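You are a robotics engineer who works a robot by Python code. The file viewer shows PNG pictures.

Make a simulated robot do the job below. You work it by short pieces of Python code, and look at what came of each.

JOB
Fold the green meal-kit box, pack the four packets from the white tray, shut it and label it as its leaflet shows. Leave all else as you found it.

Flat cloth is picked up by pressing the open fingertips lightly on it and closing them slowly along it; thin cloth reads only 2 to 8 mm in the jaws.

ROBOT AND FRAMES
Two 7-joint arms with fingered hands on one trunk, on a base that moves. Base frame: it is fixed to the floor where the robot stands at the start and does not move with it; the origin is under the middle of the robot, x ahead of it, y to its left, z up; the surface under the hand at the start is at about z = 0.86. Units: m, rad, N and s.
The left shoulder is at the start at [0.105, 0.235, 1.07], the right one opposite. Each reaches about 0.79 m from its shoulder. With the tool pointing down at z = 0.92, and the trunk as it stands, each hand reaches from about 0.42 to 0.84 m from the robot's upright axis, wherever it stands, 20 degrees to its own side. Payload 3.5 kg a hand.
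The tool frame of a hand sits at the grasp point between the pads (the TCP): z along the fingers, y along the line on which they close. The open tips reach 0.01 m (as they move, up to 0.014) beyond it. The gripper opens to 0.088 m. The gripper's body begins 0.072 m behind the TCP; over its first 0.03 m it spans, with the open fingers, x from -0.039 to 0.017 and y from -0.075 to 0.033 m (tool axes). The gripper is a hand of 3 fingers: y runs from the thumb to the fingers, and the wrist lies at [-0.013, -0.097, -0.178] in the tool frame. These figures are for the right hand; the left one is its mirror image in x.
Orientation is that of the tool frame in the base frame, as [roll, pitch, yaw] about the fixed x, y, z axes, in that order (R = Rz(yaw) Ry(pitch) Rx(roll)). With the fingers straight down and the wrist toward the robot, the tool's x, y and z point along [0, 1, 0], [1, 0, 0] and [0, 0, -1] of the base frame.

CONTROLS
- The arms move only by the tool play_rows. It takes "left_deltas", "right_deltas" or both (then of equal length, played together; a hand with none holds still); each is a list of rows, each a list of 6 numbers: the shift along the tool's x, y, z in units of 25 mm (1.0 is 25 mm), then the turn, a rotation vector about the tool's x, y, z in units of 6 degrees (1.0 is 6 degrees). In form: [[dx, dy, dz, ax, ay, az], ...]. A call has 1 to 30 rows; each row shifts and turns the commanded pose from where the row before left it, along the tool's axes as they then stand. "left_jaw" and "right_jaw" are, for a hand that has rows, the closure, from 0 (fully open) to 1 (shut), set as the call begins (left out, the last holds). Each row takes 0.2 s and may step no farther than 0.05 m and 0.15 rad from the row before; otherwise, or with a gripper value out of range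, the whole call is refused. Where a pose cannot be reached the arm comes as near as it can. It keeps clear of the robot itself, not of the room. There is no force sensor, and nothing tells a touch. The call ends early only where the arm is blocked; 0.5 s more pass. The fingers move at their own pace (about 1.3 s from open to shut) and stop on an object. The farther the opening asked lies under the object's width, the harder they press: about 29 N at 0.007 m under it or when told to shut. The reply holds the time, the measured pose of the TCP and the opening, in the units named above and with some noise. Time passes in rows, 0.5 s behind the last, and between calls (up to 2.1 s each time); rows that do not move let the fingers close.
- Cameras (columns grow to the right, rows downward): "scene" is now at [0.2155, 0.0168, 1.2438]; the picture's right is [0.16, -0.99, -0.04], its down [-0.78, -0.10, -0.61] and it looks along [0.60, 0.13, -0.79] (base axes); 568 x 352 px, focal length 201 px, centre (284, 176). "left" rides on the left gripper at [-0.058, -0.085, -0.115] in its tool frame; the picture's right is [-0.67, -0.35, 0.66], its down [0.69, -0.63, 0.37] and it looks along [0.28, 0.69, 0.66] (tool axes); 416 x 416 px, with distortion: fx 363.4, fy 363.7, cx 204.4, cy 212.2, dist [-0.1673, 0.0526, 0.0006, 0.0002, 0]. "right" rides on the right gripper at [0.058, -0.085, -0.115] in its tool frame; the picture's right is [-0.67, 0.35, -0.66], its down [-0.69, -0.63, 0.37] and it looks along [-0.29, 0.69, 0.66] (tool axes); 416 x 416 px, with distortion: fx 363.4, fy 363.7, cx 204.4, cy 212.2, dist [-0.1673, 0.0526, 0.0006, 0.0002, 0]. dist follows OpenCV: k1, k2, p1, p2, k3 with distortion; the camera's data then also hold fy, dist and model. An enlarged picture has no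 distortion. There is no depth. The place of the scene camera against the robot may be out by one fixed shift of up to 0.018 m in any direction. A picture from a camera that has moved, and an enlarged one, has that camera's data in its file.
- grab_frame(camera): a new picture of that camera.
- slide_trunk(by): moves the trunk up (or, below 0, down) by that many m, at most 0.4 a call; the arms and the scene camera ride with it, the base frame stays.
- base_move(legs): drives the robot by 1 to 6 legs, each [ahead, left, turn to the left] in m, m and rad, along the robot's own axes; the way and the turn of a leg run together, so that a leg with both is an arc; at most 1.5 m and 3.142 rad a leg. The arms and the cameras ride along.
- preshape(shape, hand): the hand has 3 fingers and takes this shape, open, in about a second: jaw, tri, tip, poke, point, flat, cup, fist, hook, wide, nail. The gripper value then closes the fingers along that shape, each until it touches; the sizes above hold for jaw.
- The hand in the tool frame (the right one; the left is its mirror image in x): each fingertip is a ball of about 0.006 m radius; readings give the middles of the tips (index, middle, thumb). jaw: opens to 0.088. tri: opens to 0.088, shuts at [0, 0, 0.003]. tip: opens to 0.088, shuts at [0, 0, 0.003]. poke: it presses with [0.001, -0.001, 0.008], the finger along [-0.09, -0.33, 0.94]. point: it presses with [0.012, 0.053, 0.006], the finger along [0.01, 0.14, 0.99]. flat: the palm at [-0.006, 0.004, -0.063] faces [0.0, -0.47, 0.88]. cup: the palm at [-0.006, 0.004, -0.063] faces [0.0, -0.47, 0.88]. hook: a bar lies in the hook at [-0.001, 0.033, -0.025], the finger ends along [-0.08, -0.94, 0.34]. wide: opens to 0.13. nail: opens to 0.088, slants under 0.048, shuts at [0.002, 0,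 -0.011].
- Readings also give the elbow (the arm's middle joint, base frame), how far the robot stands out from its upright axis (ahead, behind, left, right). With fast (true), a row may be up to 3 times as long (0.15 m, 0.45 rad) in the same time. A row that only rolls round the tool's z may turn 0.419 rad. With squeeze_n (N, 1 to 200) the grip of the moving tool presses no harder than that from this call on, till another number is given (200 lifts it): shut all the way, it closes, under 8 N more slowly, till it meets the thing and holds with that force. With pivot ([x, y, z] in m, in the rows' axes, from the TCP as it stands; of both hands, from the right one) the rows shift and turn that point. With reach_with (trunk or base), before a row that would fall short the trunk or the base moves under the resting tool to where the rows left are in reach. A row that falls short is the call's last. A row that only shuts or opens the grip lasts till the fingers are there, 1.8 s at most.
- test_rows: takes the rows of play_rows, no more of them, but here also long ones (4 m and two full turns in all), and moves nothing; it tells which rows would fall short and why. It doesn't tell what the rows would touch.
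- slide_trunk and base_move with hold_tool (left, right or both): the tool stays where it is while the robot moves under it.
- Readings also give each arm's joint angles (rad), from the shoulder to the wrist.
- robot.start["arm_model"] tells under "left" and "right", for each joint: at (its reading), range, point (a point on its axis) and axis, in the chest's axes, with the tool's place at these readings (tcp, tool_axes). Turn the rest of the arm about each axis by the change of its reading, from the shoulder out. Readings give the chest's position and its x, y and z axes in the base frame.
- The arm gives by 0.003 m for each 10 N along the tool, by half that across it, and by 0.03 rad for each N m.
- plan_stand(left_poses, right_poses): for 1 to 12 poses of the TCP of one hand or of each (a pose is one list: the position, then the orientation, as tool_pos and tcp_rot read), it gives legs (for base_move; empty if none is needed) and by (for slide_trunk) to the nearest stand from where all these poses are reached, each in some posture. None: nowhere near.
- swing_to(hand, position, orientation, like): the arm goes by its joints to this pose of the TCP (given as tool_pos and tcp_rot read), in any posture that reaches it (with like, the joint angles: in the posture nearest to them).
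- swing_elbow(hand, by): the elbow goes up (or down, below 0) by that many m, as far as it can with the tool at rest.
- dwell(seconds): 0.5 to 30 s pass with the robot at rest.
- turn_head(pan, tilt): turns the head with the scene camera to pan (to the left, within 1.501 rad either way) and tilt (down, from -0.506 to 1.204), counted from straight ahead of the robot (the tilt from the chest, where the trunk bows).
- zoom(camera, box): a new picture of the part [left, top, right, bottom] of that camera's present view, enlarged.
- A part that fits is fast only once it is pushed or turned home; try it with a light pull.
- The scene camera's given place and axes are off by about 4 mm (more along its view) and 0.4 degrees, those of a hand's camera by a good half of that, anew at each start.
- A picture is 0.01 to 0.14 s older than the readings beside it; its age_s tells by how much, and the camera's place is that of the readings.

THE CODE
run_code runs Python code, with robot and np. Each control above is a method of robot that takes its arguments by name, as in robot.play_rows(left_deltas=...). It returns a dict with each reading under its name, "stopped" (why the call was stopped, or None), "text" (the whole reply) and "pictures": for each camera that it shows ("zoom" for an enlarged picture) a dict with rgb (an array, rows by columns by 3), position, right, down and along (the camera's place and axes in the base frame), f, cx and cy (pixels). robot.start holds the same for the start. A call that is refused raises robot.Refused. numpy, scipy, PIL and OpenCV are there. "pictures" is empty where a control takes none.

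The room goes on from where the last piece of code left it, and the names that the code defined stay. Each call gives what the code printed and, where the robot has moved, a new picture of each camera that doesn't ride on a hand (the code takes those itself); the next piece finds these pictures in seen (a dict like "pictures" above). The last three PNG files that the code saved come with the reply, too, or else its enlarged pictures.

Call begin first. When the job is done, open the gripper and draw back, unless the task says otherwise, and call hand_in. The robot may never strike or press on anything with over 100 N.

Request:
begin()

```text
The code runs in /workdir/runs/start0.
t: 0.0
left_tool_pos: [0.4887, 0.275, 1.0613]
left_tcp_rot: [-3.139, 0.0, 1.572]
left_width: 0.0876
left_shape: jaw
left_fingertips: [[-0.0043, 0.0497, 0.003], [0.0093, 0.0504, 0.0027], [0.0, -0.0503, 0.001]]
left_joint angles: [1.438, 1.566, -0.586, 2.129, 2.07, -1.887, 1.555]
left_elbow: [0.235, 0.4988, 1.1324]
right_tool_pos: [0.4851, -0.1871, 1.0418]
right_tcp_rot: [-3.14, 0.0, 1.57]
right_width: 0.0877
right_shape: jaw
right_fingertips: [[0.006, 0.0492, 0.0021], [-0.0095, 0.0499, 0.003], [0.0, -0.0499, 0.0013]]
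right_joint angles: [1.929, 1.428, -1.157, 2.217, -2.265, 1.772, -2.424]
right_elbow: [0.2743, -0.4638, 1.1814]
trunk travel left (down, up): [-0.15, 0.305]
robot x, y, heading: [0.0013, -0.0, -0.004]
stands out: [0.553, 0.234, 0.569, 0.526]
chest position: [0.0474, 0.0019, 1.0669]
chest axes: [[0.9695, -0.0001, -0.2453], [0.0, 1.0, -0.0003], [0.2453, 0.0003, 0.9695]]
head pan, tilt: [0.162, 0.663]
at 0 s; pictures: scene
```

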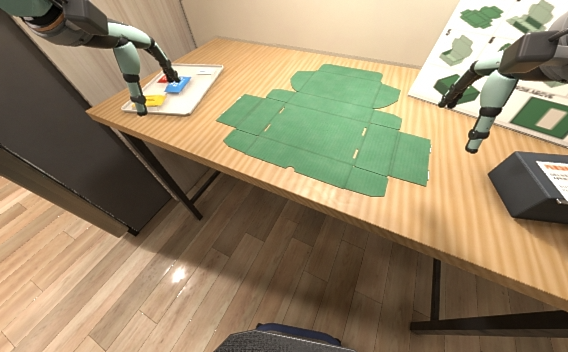

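```python
import json
from PIL import Image
s=robot.start
print({k:v for k,v in s.items() if k not in('pictures','text')})
print({k:v for k,v in s['pictures']['scene'].items() if k!='rgb'})
def save(p,name,sc=1):
    im=Image.fromarray(p['rgb'])
    if sc!=1: im=im.resize((int(im.width*sc),int(im.height*sc)),Image.LANCZOS)
    im.save(name)
r=robot.zoom(camera='scene',box=[400,0,568,150]); save(r['pictures']['zoom'],'a.png'); print(r['text']); print(r['pictures']['zoom']['rgb'].shape)
r=robot.zoom(camera='scene',box=[200,50,450,210]); save(r['pictures']['zoom'],'b.png')
r=robot.grab_frame(camera='right'); save(r['pictures']['right'],'c.png',2)
```

```text
{'stopped': None, 't': 0.0, 'left_tool_pos': [0.4887, 0.275, 1.0613], 'left_tcp_rot': [-3.139, 0.0, 1.572], 'left_width': 0.0876, 'left_shape': 'jaw', 'left_fingertips': [[-0.0043, 0.0497, 0.003], [0.0093, 0.0504, 0.0027], [0.0, -0.0503, 0.001]], 'left_joint angles': [1.438, 1.566, -0.586, 2.129, 2.07, -1.887, 1.555], 'left_elbow': [0.235, 0.4988, 1.1324], 'right_tool_pos': [0.4851, -0.1871, 1.0418], 'right_tcp_rot': [-3.14, 0.0, 1.57], 'right_width': 0.0877, 'right_shape': 'jaw', 'right_fingertips': [[0.006, 0.0492, 0.0021], [-0.0095, 0.0499, 0.003], [0.0, -0.0499, 0.0013]], 'right_joint angles': [1.929, 1.428, -1.157, 2.217, -2.265, 1.772, -2.424], 'right_elbow': [0.2743, -0.4638, 1.1814], 'trunk travel left (down, up)': [-0.15, 0.305], 'robot x, y, heading': [0.0013, -0.0, -0.004], 'stands out': [0.553, 0.234, 0.569, 0.526], 'chest position': [0.0474, 0.0019, 1.0669], 'chest axes': [[0.9695, -0.0001, -0.2453], [0.0, 1.0, -0.0003], [0.2453, 0.0003, 0.9695]], 'head pan, tilt': [0.162, 0.663], 'arm_model': {'left': {'at': [1.43902, 1.56504, -0.58643, 2.12965, 2.07031, -1.88722, 1.55561], 'range': [[-1.15192, 2.96706],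 [-0.40143, 2.56563], [-2.56563, 2.56563], [0.03491, 2.51327], [-2.86234, 2.86234], [-2.86234, 2.86234], [-3.00197, 3.00197]], 'point': [[0.0359, 0.1727, 0.0006], [0.0556, 0.235, 0.0172], [0.0825, 0.3183, 0.0393], [0.1634, 0.5018, 0.1106], [0.2148, 0.4441, 0.1674], [0.288, 0.2859, 0.2534], [0.3309, 0.2859, 0.2191]], 'axis': [[0.0011, -0.9553, -0.2958], [0.1281, -0.2932, 0.9474], [-0.2975, -0.9227, -0.2453], [0.7172, -0.0463, -0.6953], [-0.3766, 0.8138, -0.4426], [-0.9315, -0.0141, -0.3634], [-0.7807, -0.0007, 0.6249]], 'slides': [False, False, False, False, False, False, False], 'tcp': [0.4258, 0.2733, 0.1051], 'tool_axes': [[-0.001, 1.0, -0.0001], [0.9689, 0.001, 0.2475], [0.2475, 0.0001, -0.9689]]}, 'right': {'at': [1.92859, 1.42855, -1.15733, 2.21692, -2.26596, 1.77168, -2.42409], 'range': [[-1.15192, 2.96706], [-0.40143, 2.56563], [-2.56563, 2.56563], [0.03491, 2.51327], [-2.86234, 2.86234], [-2.86234, 2.86234], [-3.00197, 3.00197]], 'point': [[0.036, -0.1733, 0.0005], [0.0545, -0.2328, 0.0262], [0.0906, -0.3068, 0.0634], [0.1931, -0.463, 0.1652], [0.2375, -0.3851, 0.1993], [0.2889, -0.2005, 0.2324], [0.3319, -0.2005, 0.198]], 'axis': [[-0.001, -0.9554, 0.2953], [0.3534, -0.2765, -0.8937], [0.3995, -0.8192, 0.4115], [-0.6636, 0.0513, 0.7464], [0.2645, 0.9493, 0.1699], [0.035, 0.6526, -0.7569], [0.7809, 0.0001, -0.6246]], 'slides': [False, False, False, False, False, False, False], 'tcp': [0.4268, -0.1878, 0.0841], 'tool_axes': [[0.0, 1.0, 0.0002], [0.9688, 0.0, 0.2478], [0.2478, 0.0002, -0.9688]]}}}
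{'position': array([0.2155, 0.0168, 1.2438]), 'right': array([ 0.1574, -0.9867, -0.0395]), 'down': array([-0.7824, -0.1001, -0.6147]), 'along': array([ 0.6026,  0.1277, -0.7878]), 'f': 200.9, 'cx': 284.0, 'cy': 176.0, 'age_s': 0.114}
2.35 times; it has an f, cx and cy of its own
(352, 568, 3)
at 0 s; pictures: a.png, b.png, c.png
```

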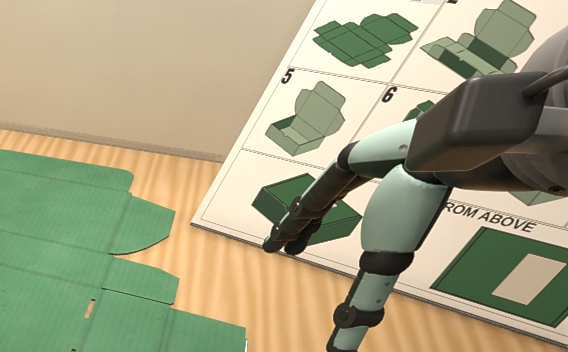

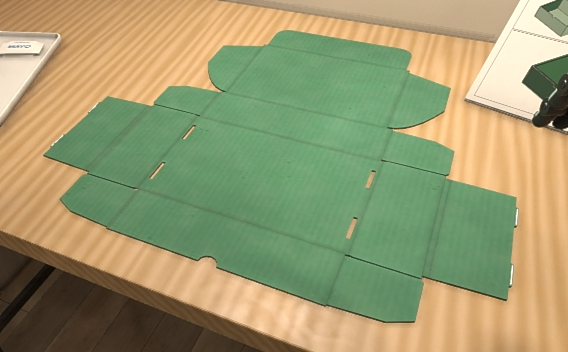

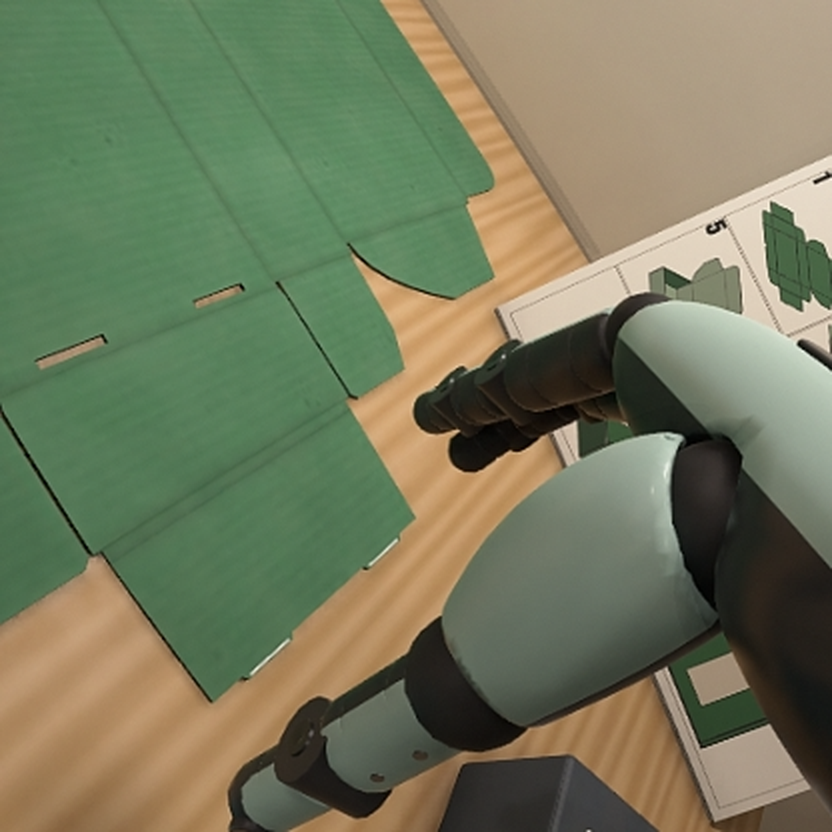

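```python
from scipy.spatial.transform import Rotation as Rot, Slerp
import cv2, time
np.set_printoptions(precision=4,suppress=True,linewidth=150)
ST={'r':robot.start}
CMD={}
def upd(r):
    if 'left_tool_pos' in r: ST['r']=r
    return r
def pose(h):
    r=ST['r']; return np.array(r[h+'_tool_pos']),Rot.from_euler('xyz',r[h+'_tcp_rot'])
def sync():
    for h in('left','right'): CMD[h]=pose(h)
sync()
def brief(r=None):
    r=r or ST['r']
    print('t',r['t'],'stopped',r['stopped'])
    for h in('left','right'):
        print(' ',h,r[h+'_tool_pos'],r[h+'_tcp_rot'],'w',r[h+'_width'],r[h+'_shape'],'elb',r[h+'_elbow'],'q',r[h+'_joint angles'])
def rows_between(p0,R0,p1,R1,n):
    rows=[];sl=Slerp([0,1],Rot.concatenate([R0,R1]))
    p,R=p0,R0
    for i in range(1,n+1):
        pn=p0+(p1-p0)*i/n;Rn=sl(i/n)
        rows.append(list(R.inv().apply(pn-p)/0.025)+list((R.inv()*Rn).as_rotvec()/np.radians(6)))
        p,R=pn,Rn
    return rows
p,R=pose('right')
rows=rows_between(p,R,p+np.array([-0.08,-0.22,0.05]),R,8)
print(robot.test_rows(right_deltas=rows)['text'])
r=upd(robot.play_rows(right_deltas=rows)); print(r['text'])
r=upd(robot.turn_head(pan=-0.45,tilt=0.35)); print(r['pictures'].keys())
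```

```text
right hand would fall short: row 8 (row 8: joint 7 at its end (1 is at the shoulder); short by 0.027 m and 0.0 rad; another posture of the arm reaches the last pose; with reach_with the robot looks for a place from which the rows are in reach)
right fingertips at the last pose, as now bent (base frame): [[0.453, -0.403, 1.09], [0.454, -0.417, 1.089], [0.354, -0.408, 1.091]]
t: 2.9
left_tool_pos: [0.4903, 0.2735, 1.0604]
left_tcp_rot: [-3.139, 0.0, 1.572]
left_width: 0.0876
left_shape: jaw
left_fingertips: [[-0.0043, 0.0497, 0.003], [0.0093, 0.0504, 0.0027], [0.0, -0.0503, 0.001]]
left_joint angles: [1.436, 1.56, -0.588, 2.128, 2.066, -1.887, 1.555]
left_elbow: [0.2346, 0.5006, 1.1379]
right_tool_pos: [0.4146, -0.3829, 1.0848]
right_tcp_rot: [-3.14, 0.0, 1.57]
right_width: 0.0878
right_shape: jaw
right_fingertips: [[0.006, 0.0492, 0.0021], [-0.0095, 0.0499, 0.003], [0.0, -0.0499, 0.0013]]
right_joint angles: [1.459, 2.21, -0.796, 2.161, -1.649, 1.384, -3.012]
right_elbow: [0.0577, -0.5033, 1.2023]
right hand out of reach, approached as far as the arm can: row 8 (row 8: joint 7 at its end (1 is at the shoulder); short by 0.028 m and 0.0 rad)
right joints allow a turn about the tool's z of: [0.698, 0.0]
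trunk travel left (down, up): [-0.15, 0.305]
robot x, y, heading: [0.0013, -0.0, -0.004]
stands out: [0.553, 0.234, 0.568, 0.581]
chest position: [0.0458, -0.0002, 1.0672]
chest axes: [[0.9699, 0.0, -0.2435], [0.0, 1.0, 0.0001], [0.2435, -0.0001, 0.9699]]
head pan, tilt: [0.162, 0.663]
dict_keys([])
at 4 s; pictures: scene
```

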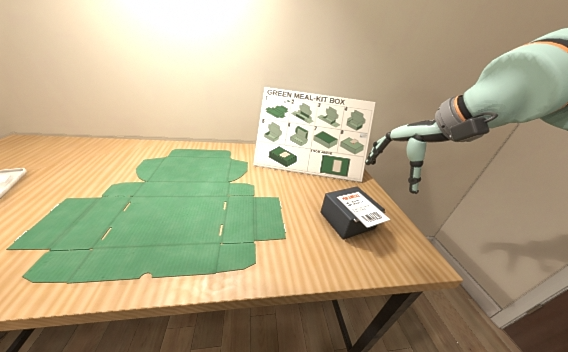

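```python
def Z(box,name,cam='scene',sc=2):
    r=robot.zoom(camera=cam,box=box); save(r['pictures']['zoom'],name,sc); return r['pictures']['zoom']
Z([245,82,385,185],'a.png',sc=2.5)
Z([255,92,330,145],'b.png')
Z([305,95,380,150],'c.png')
```

```text
at 4 s; pictures: a.png, b.png, c.png
```

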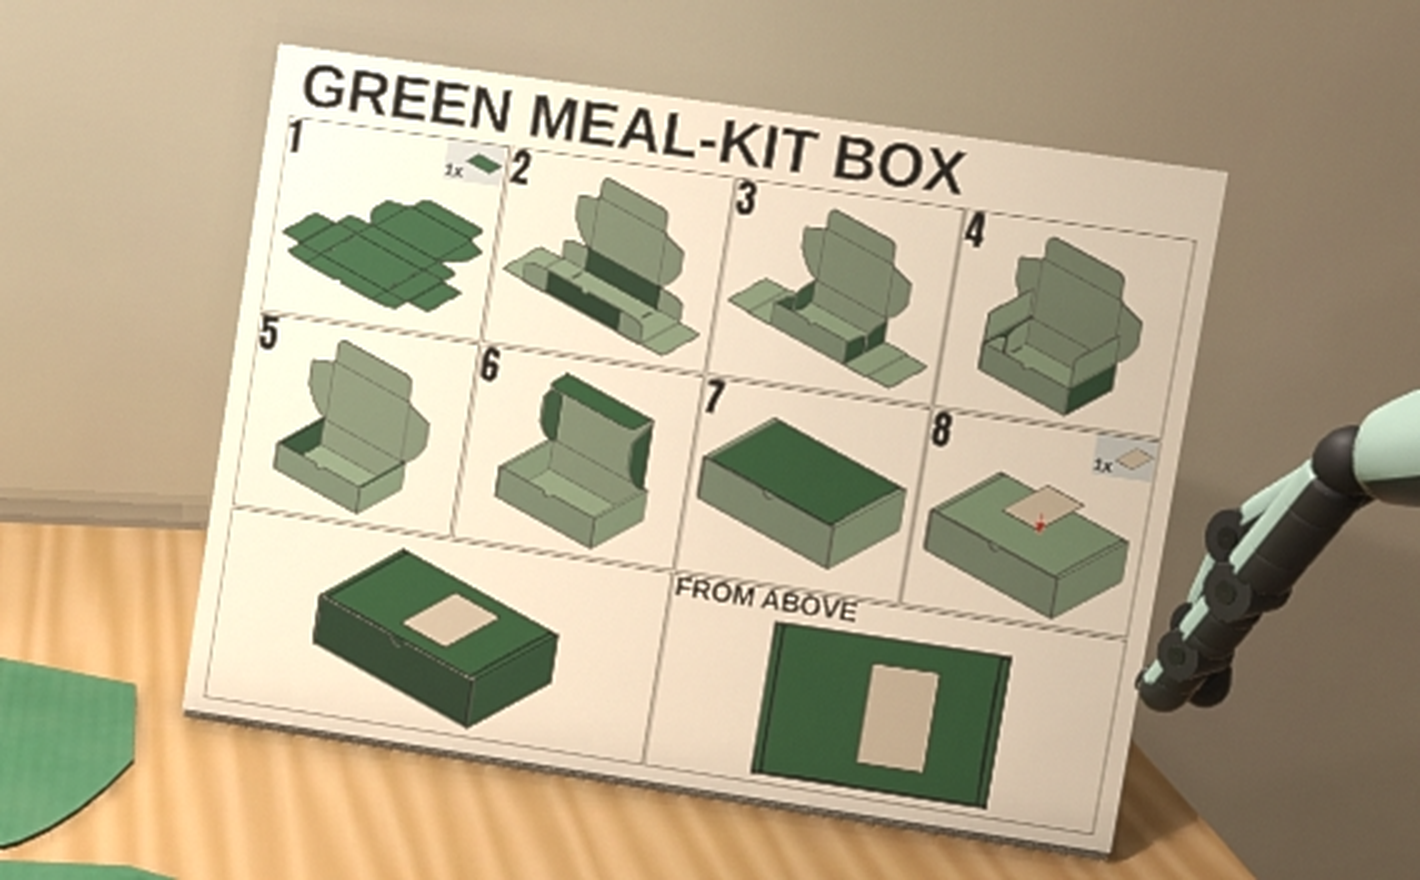

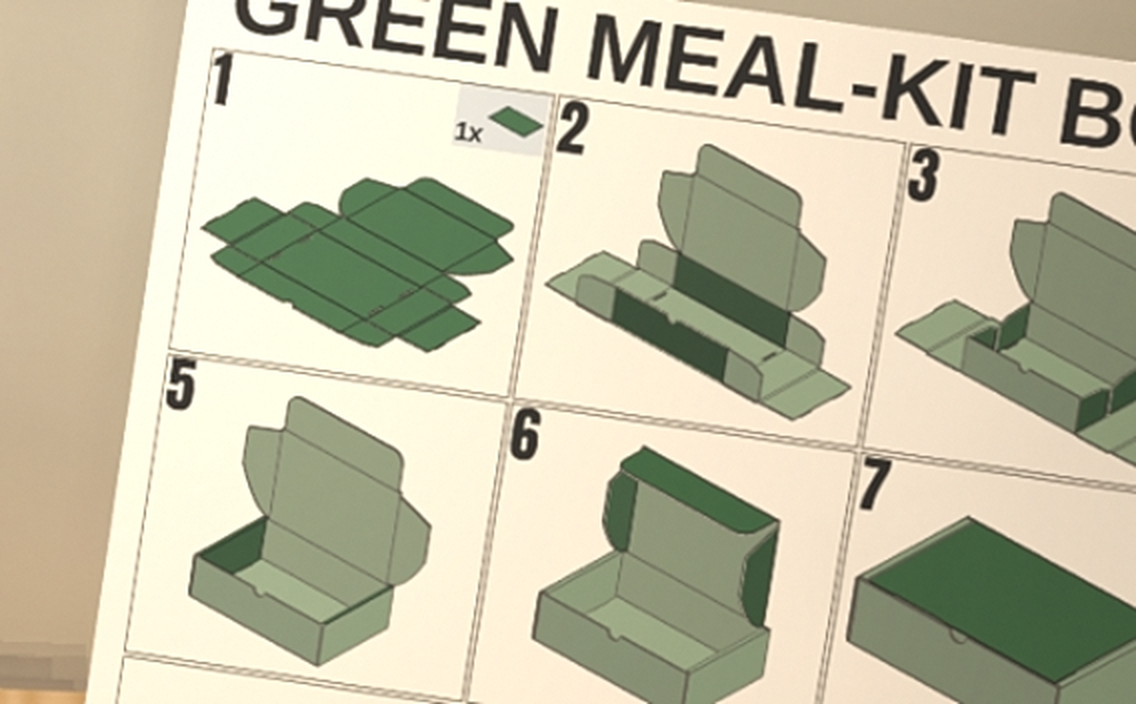

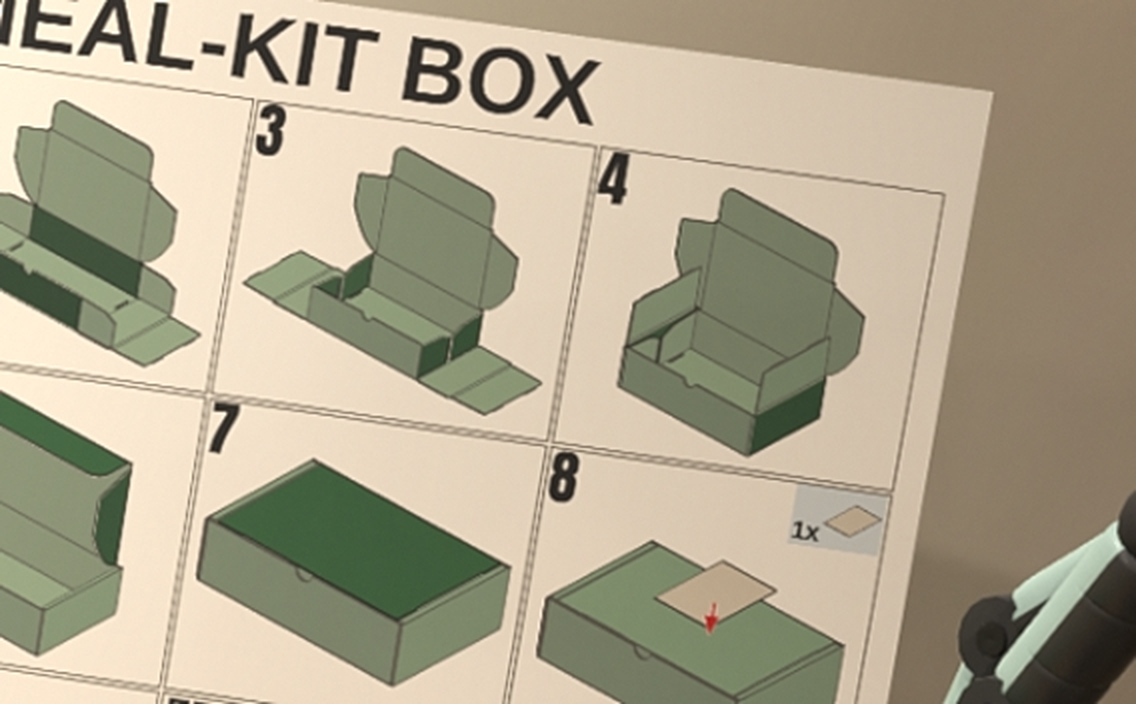

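```python
leaf=Z([295,138,375,186],'a.png')
prn=Z([305,175,405,245],'b.png')
r=upd(robot.turn_head(pan=0.55,tilt=0.6))
r=robot.grab_frame(camera='left'); save(r['pictures']['left'],'c.png',2)
```

```text
at 6 s; pictures: scene, a.png, b.png, c.png
```

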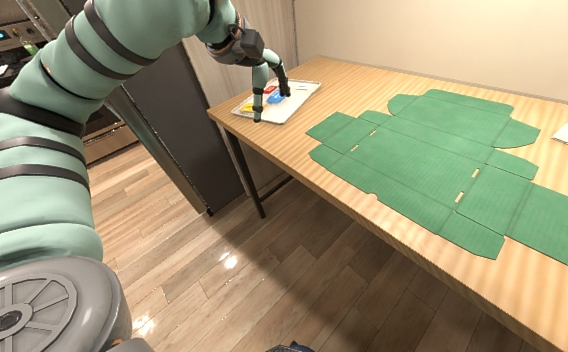

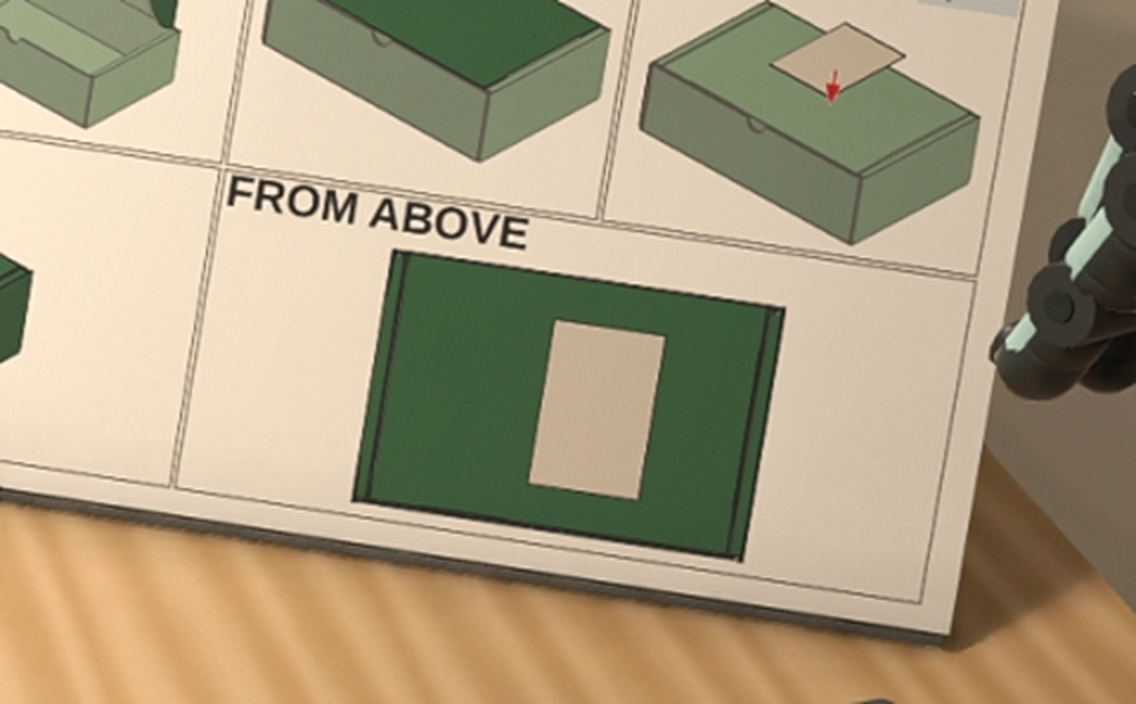

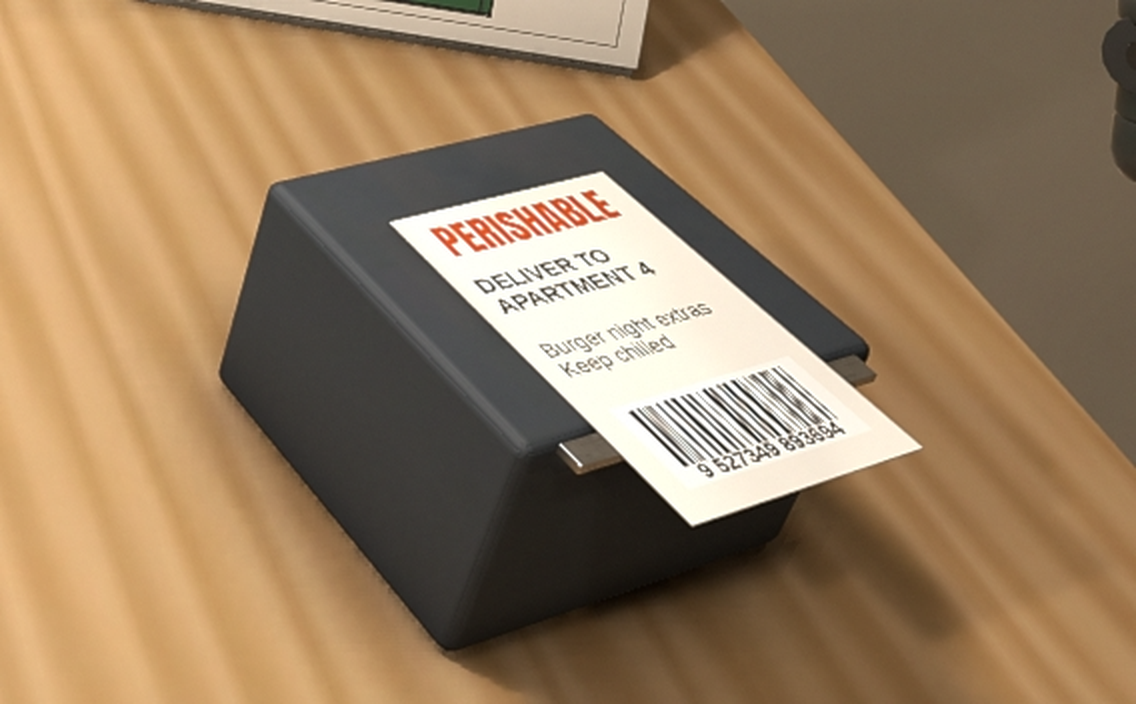

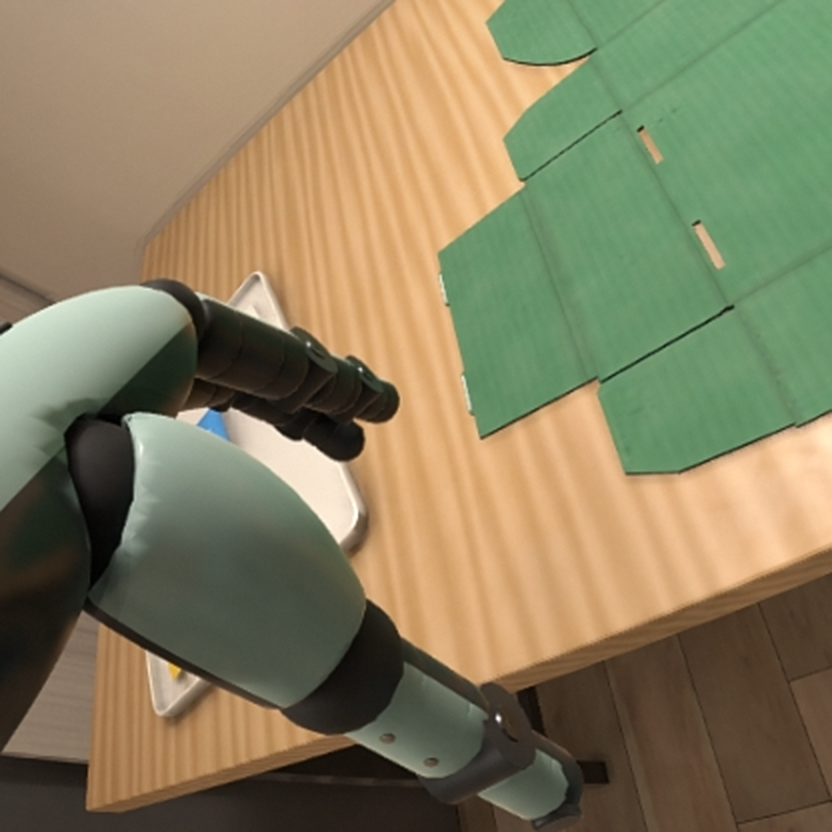

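```python
def camK(p):
    f=p['f'];fy=p.get('fy',f)
    return np.array([[f,0,p['cx']],[0,fy,p['cy']],[0,0,1.]]),np.array(p.get('dist',[0,0,0,0,0]),float)
def camR(p): return np.array([p['right'],p['down'],p['along']],float)
def proj(p,X):
    X=np.atleast_2d(X).astype(float);K,d=camK(p)
    c=(X-np.array(p['position']))@camR(p).T
    x=c[:,0]/c[:,2];y=c[:,1]/c[:,2];r2=x*x+y*y
    k=1+d[0]*r2+d[1]*r2*r2+d[4]*r2**3
    xd=x*k+2*d[2]*x*y+d[3]*(r2+2*x*x);yd=y*k+d[2]*(r2+2*y*y)+2*d[3]*x*y
    uv=np.c_[K[0,0]*xd+K[0,2],K[1,1]*yd+K[1,2]]
    uv[c[:,2]<=0.005]=-1e4
    return uv
def ray(p,uv):
    K,d=camK(p)
    xy=cv2.undistortPoints(np.array([[uv]],float),K,d)[0,0]
    v=camR(p).T@np.array([xy[0],xy[1],1]);return np.array(p['position'],float),v/np.linalg.norm(v)
def onz(p,uv,z):
    o,v=ray(p,uv);return o+v*(z-o[2])/v[2]
def tri(*obs):
    A=np.zeros((3,3));b=np.zeros(3);L=[]
    for p,uv in obs:
        o,v=ray(p,uv);M=np.eye(3)-np.outer(v,v);A+=M;b+=M@o;L.append((o,M))
    X=np.linalg.solve(A,b);return X,[round(float(np.linalg.norm(M@(X-o))),4) for o,M in L]
def ortho(p,z,xr,yr,res=0.001,grid=0.05):
    xs=np.arange(xr[1],xr[0],-res);ys=np.arange(yr[1],yr[0],-res)
    Y,X=np.meshgrid(ys,xs)
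    uv=proj(p,np.c_[X.ravel(),Y.ravel(),np.full(X.size,z)])-0.5*0
    im=cv2.remap(p['rgb'],uv[:,0].reshape(X.shape).astype(np.float32)-0.5,uv[:,1].reshape(X.shape).astype(np.float32)-0.5,cv2.INTER_CUBIC)
    im=np.ascontiguousarray(im)
    if grid:
        ov=im.copy()
        for gx in np.arange(np.ceil(xr[0]/grid)*grid,xr[1],grid):
            r_=int(round((xr[1]-gx)/res));cv2.line(ov,(0,r_),(im.shape[1],r_),(0,0,255),1);cv2.putText(im,'%.2f'%gx,(0,r_-2),0,0.4,(255,255,0),1);cv2.putText(ov,'%.2f'%gx,(0,r_-2),0,0.4,(255,255,0),1)
        for gy in np.arange(np.ceil(yr[0]/grid)*grid,yr[1],grid):
            c_=int(round((yr[1]-gy)/res));cv2.line(ov,(c_,0),(c_,im.shape[0]),(0,0,255),1);cv2.putText(im,'%.2f'%gy,(c_+2,12),0,0.4,(255,255,0),1);cv2.putText(ov,'%.2f'%gy,(c_+2,12),0,0.4,(255,255,0),1)
        im=cv2.addWeighted(im,0.7,ov,0.3,0)
    return im
def G(cam): return robot.grab_frame(camera=cam)['pictures'][cam]
def sv(im,name): Image.fromarray(im).save(name)
r=upd(robot.turn_head(pan=0.0,tilt=0.55))
S0=G('scene');L0=G('left')
print({k:v for k,v in L0.items() if k!='rgb'})
sv(ortho(S0,0.86,(0.25,1.05),(-0.6,0.75)),'a.png')
sv(ortho(L0,0.86,(0.25,1.05),(-0.6,0.75)),'b.png')
```

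```text
{'position': array([0.406 , 0.2155, 1.1774]), 'right': array([-0.3504, -0.6707, -0.6537]), 'down': array([-0.6306,  0.6849, -0.3648]), 'along': array([ 0.6925,  0.2844, -0.6631]), 'f': 363.4, 'cx': 204.4, 'cy': 212.2, 'fy': 363.7, 'dist': array([-0.1673,  0.0526,  0.0006,  0.0002,  0.    ]), 'model': 'radial', 'age_s': 0.13}
at 7 s; pictures: scene, a.png, b.png
```

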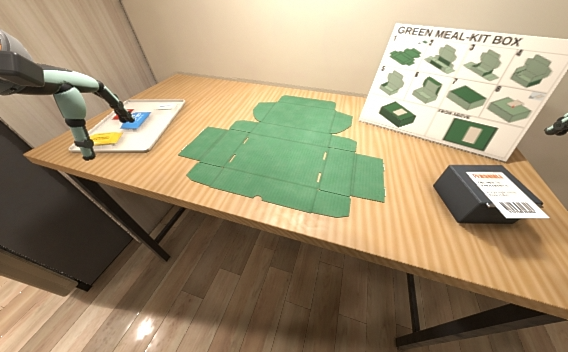

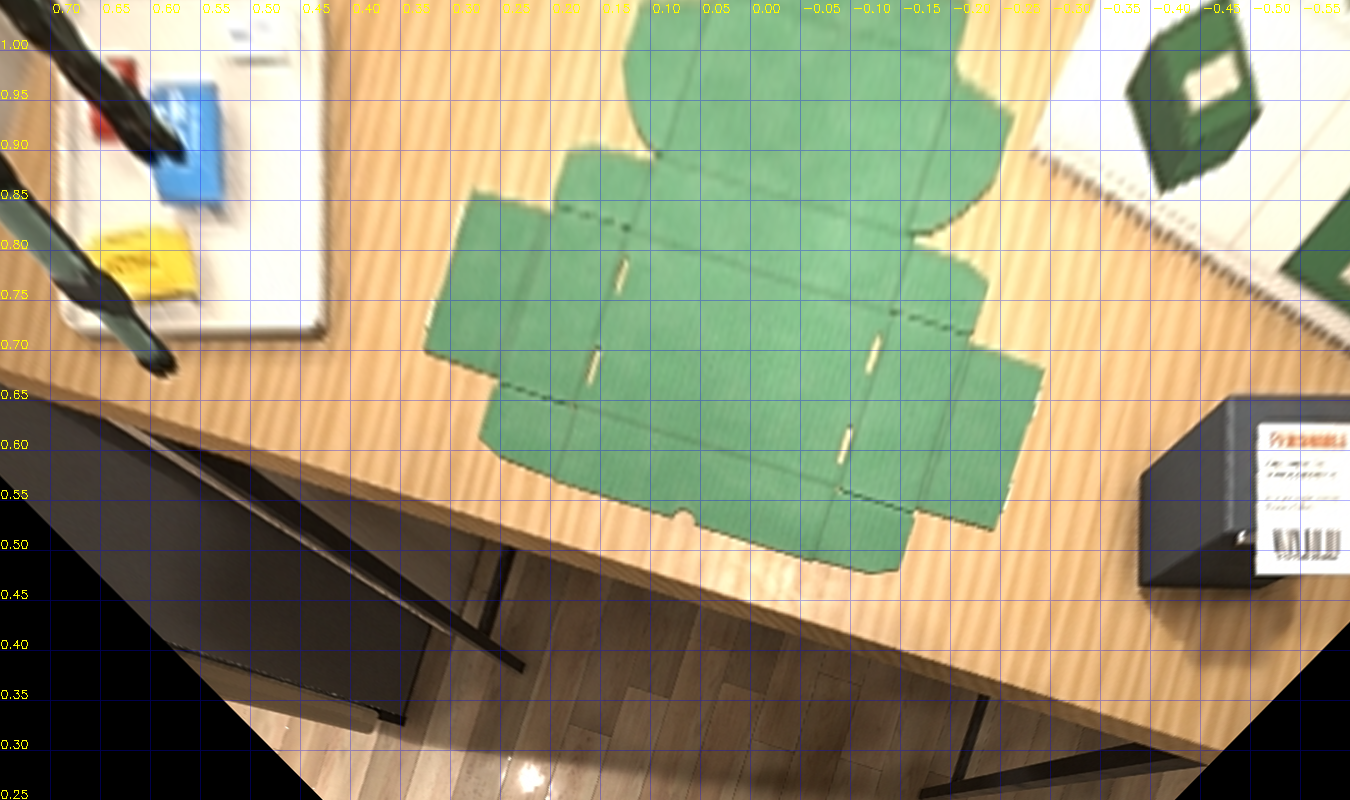

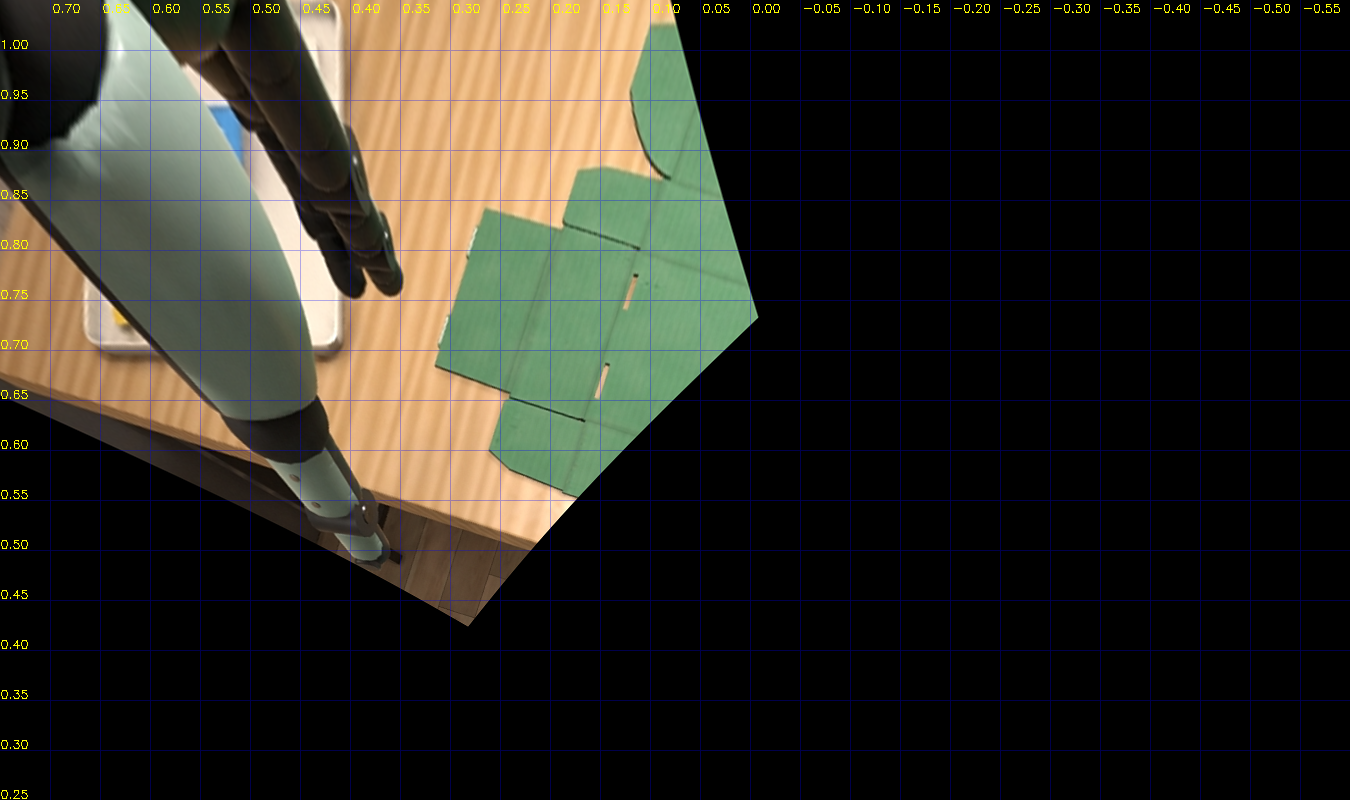

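```python
r=upd(robot.turn_head(pan=0.0,tilt=1.2))
S1=G('scene'); save(S1,'a.png',2)
print(S1['position'])
r=upd(robot.turn_head(pan=0.6,tilt=0.5))
S2=G('scene'); save(S2,'b.png',2)
```

```text
[ 0.1668 -0.0003  1.2101]
at 10 s; pictures: scene, a.png, b.png
```

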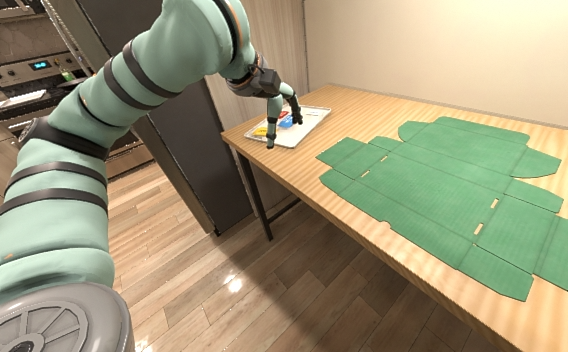

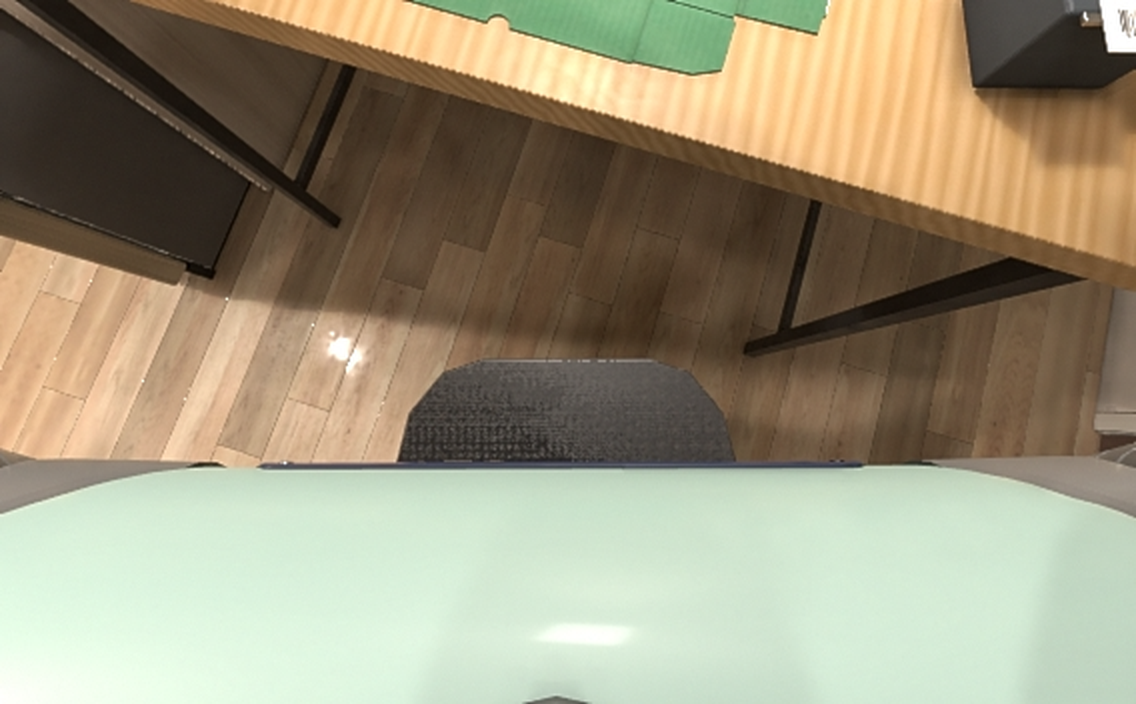

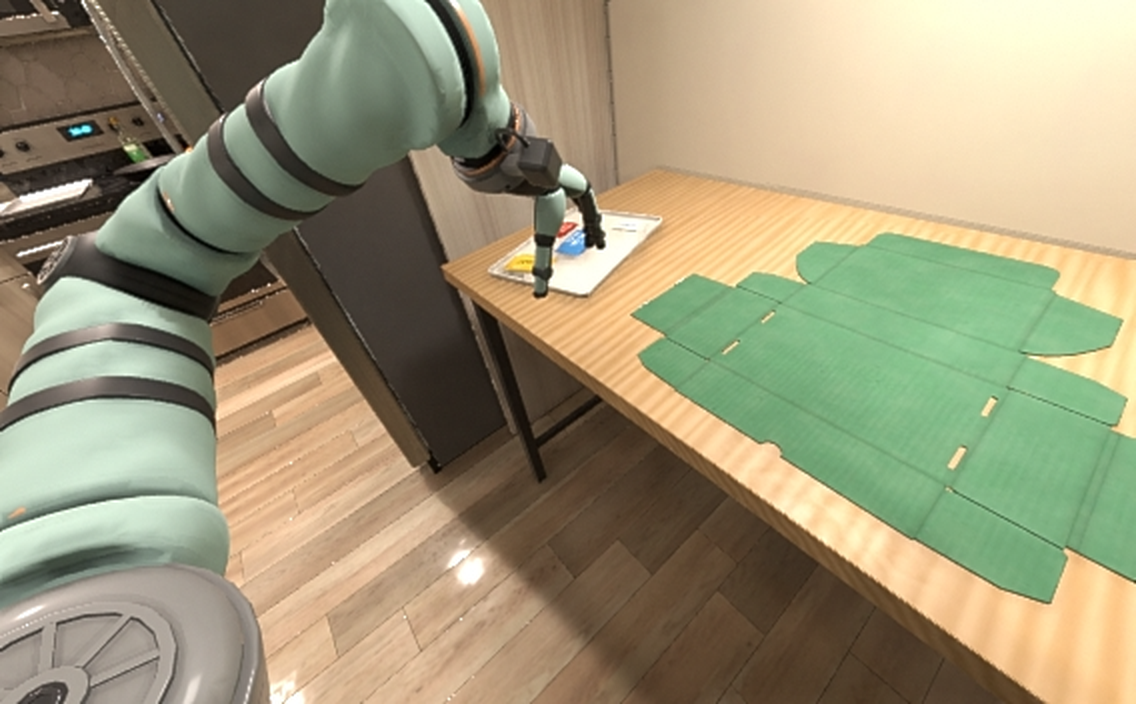

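```python
AM=robot.start['arm_model']
def chest(r=None):
    r=r or ST['r']; return np.array(r['chest position']),np.array(r['chest axes']).T
def rodr(a,t):
    K=np.array([[0,-a[2],a[1]],[a[2],0,-a[0]],[-a[1],a[0],0]]);return np.eye(3)+np.sin(t)*K+(1-np.cos(t))*K@K
_A={h:(np.array(AM[h]['at']),np.array(AM[h]['point']),np.array(AM[h]['axis'])/np.linalg.norm(AM[h]['axis'],axis=1)[:,None],np.array(AM[h]['tcp']),np.array(AM[h]['tool_axes']).T,np.array(AM[h]['range'])) for h in AM}
def fk(h,q,ch=None):
    at,P,A,t,TA,_=_A[h];c,C=ch or chest()
    R=C.copy();o=c.copy();pts=[];axs=[]
    for i in range(7):
        pts.append(R@P[i]+o);axs.append(R@A[i])
        Ri=rodr(A[i],q[i]-at[i]);o=o+R@(P[i]-Ri@P[i]);R=R@Ri
    return R@t+o,R@TA,np.array(pts),np.array(axs)
for h in('left','right'):
    p,R,pts,_=fk(h,ST['r'][h+'_joint angles']);print(h,p,ST['r'][h+'_tool_pos'],Rot.from_matrix(R).as_euler('xyz'),ST['r'][h+'_tcp_rot']);print(pts)
p,R=pose('right')
r=upd(robot.play_rows(right_deltas=rows_between(p,R,np.array([0.485,-0.25,1.08]),R,6)))
r=upd(robot.base_move(legs=[[0,0,-0.301],[0.07,0.217,0]]));print(r['text'])
r=upd(robot.turn_head(pan=0.0,tilt=0.6))
```

```text
left [0.4852 0.2723 1.0635] [0.4903, 0.2735, 1.0605] [3.1415 0.0003 1.5701] [-3.139, 0.0, 1.572]
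[[0.0809 0.1724 1.0591]
 [0.104  0.2347 1.0703]
 [0.1358 0.3179 1.085 ]
 [0.2326 0.5011 1.1337]
 [0.2964 0.4434 1.176 ]
 [0.3884 0.2851 1.2413]
 [0.4215 0.285  1.1975]]
right [ 0.4106 -0.3838  1.0871] [0.4146, -0.3832, 1.0847] [ 3.1406 -0.0003  1.569 ] [-3.14, 0.0, 1.57]
[[ 0.0809 -0.1736  1.0589]
 [ 0.1041 -0.2358  1.0705]
 [ 0.082  -0.3162  1.1052]
 [ 0.0558 -0.5052  1.1995]
 [ 0.1439 -0.4854  1.2317]
 [ 0.3136 -0.3963  1.2648]
 [ 0.3468 -0.3964  1.2209]]
t: 15.7
left_tool_pos: [0.6797, 0.3074, 1.0605]
left_tcp_rot: [-3.138, 0.002, 1.271]
left_width: 0.0876
left_shape: jaw
left_fingertips: [[-0.0043, 0.0497, 0.003], [0.0093, 0.0504, 0.0027], [0.0, -0.0503, 0.001]]
left_joint angles: [1.436, 1.564, -0.588, 2.129, 2.068, -1.887, 1.555]
left_elbow: [0.5001, 0.5997, 1.1347]
right_tool_pos: [0.5191, -0.1915, 1.0803]
right_tcp_rot: [-3.138, 0.0, 1.272]
right_width: 0.0878
right_shape: jaw
right_fingertips: [[0.006, 0.0492, 0.0021], [-0.0095, 0.0499, 0.003], [0.0, -0.0499, 0.0013]]
right_joint angles: [1.614, 1.522, -0.7, 2.128, -2.286, 1.962, -2.768]
right_elbow: [0.2233, -0.3508, 1.1499]
trunk travel left (down, up): [-0.151, 0.304]
robot x, y, heading: [0.1319, 0.1914, -0.298]
stands out: [0.554, 0.249, 0.57, 0.555]
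chest position: [0.1753, 0.1755, 1.0682]
chest axes: [[0.9265, -0.2859, -0.2446], [0.2946, 0.9556, -0.0013], [0.2341, -0.0709, 0.9696]]
head pan, tilt: [0.6, 0.501]
at 17 s; pictures: scene
```

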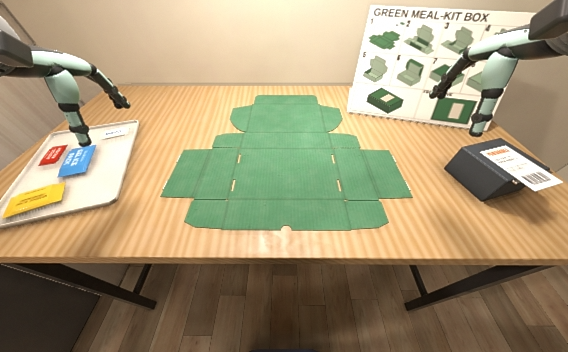

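```python
TH=-0.300;W0=np.array([0.1319,0.1914,0]);RW=Rot.from_euler('z',TH);RWm=RW.as_matrix()
def toW(p): return RWm.T@(np.array(p,float)-W0)
def toB(p): return RWm@np.array(p,float)+W0
SOFF=np.zeros(3)
def picW(p,cam):
    q=dict(p);q['position']=toW(p['position'])+(SOFF if cam=='scene' else 0);q['raw']=toW(p['position'])
    for k in('right','down','along'): q[k]=RWm.T@np.array(p[k])
    return q
def G(cam): return picW(robot.grab_frame(camera=cam)['pictures'][cam],cam)
def Z(box,name=None,cam='scene',sc=2):
    p=picW(robot.zoom(camera=cam,box=[int(b) for b in box])['pictures']['zoom'],cam)
    if name: save(p,name,sc)
    return p
def pose(h):
    r=ST['r']; return toW(r[h+'_tool_pos']),RW.inv()*Rot.from_euler('xyz',r[h+'_tcp_rot'])
def chest(r=None):
    r=r or ST['r']; return toW(r['chest position']),RWm.T@np.array(r['chest axes']).T
def brief(r=None):
    r=r or ST['r']
    print('t',r['t'],'stopped',r['stopped'])
    for h in('left','right'):
        p,R=pose(h);M=R.as_matrix()
        print(' ',h,p,'y',M[:,1].round(2),'z',M[:,2].round(2),'w',r[h+'_width'],r[h+'_shape'],'q',np.round(r[h+'_joint angles'],2))
sync();brief()
S0=G('scene');L0=G('left');R0=G('right')
Sz=Z([150,80,425,245])
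sv(ortho(Sz,0.862,(0.33,1.0),(-0.4,0.4),res=0.0006),'a.png')
sv(ortho(L0,0.862,(0.33,1.0),(-0.4,0.4),res=0.0006),'b.png')
sv(ortho(R0,0.862,(0.33,1.0),(-0.4,0.4),res=0.0006),'c.png')
```

```text
t 17.1 stopped None
  left [0.4891 0.2705 1.0611] y [ 1.  0. -0.] z [-0. -0. -1.] w 0.0876 jaw q [ 1.44  1.56 -0.59  2.13  2.07 -1.89  1.56]
  right [ 0.4826 -0.2536  1.0808] y [ 1.  0. -0.] z [-0.  0. -1.] w 0.0878 jaw q [ 1.61  1.52 -0.7   2.13 -2.29  1.96 -2.77]
at 17 s; pictures: a.png, b.png, c.png
```

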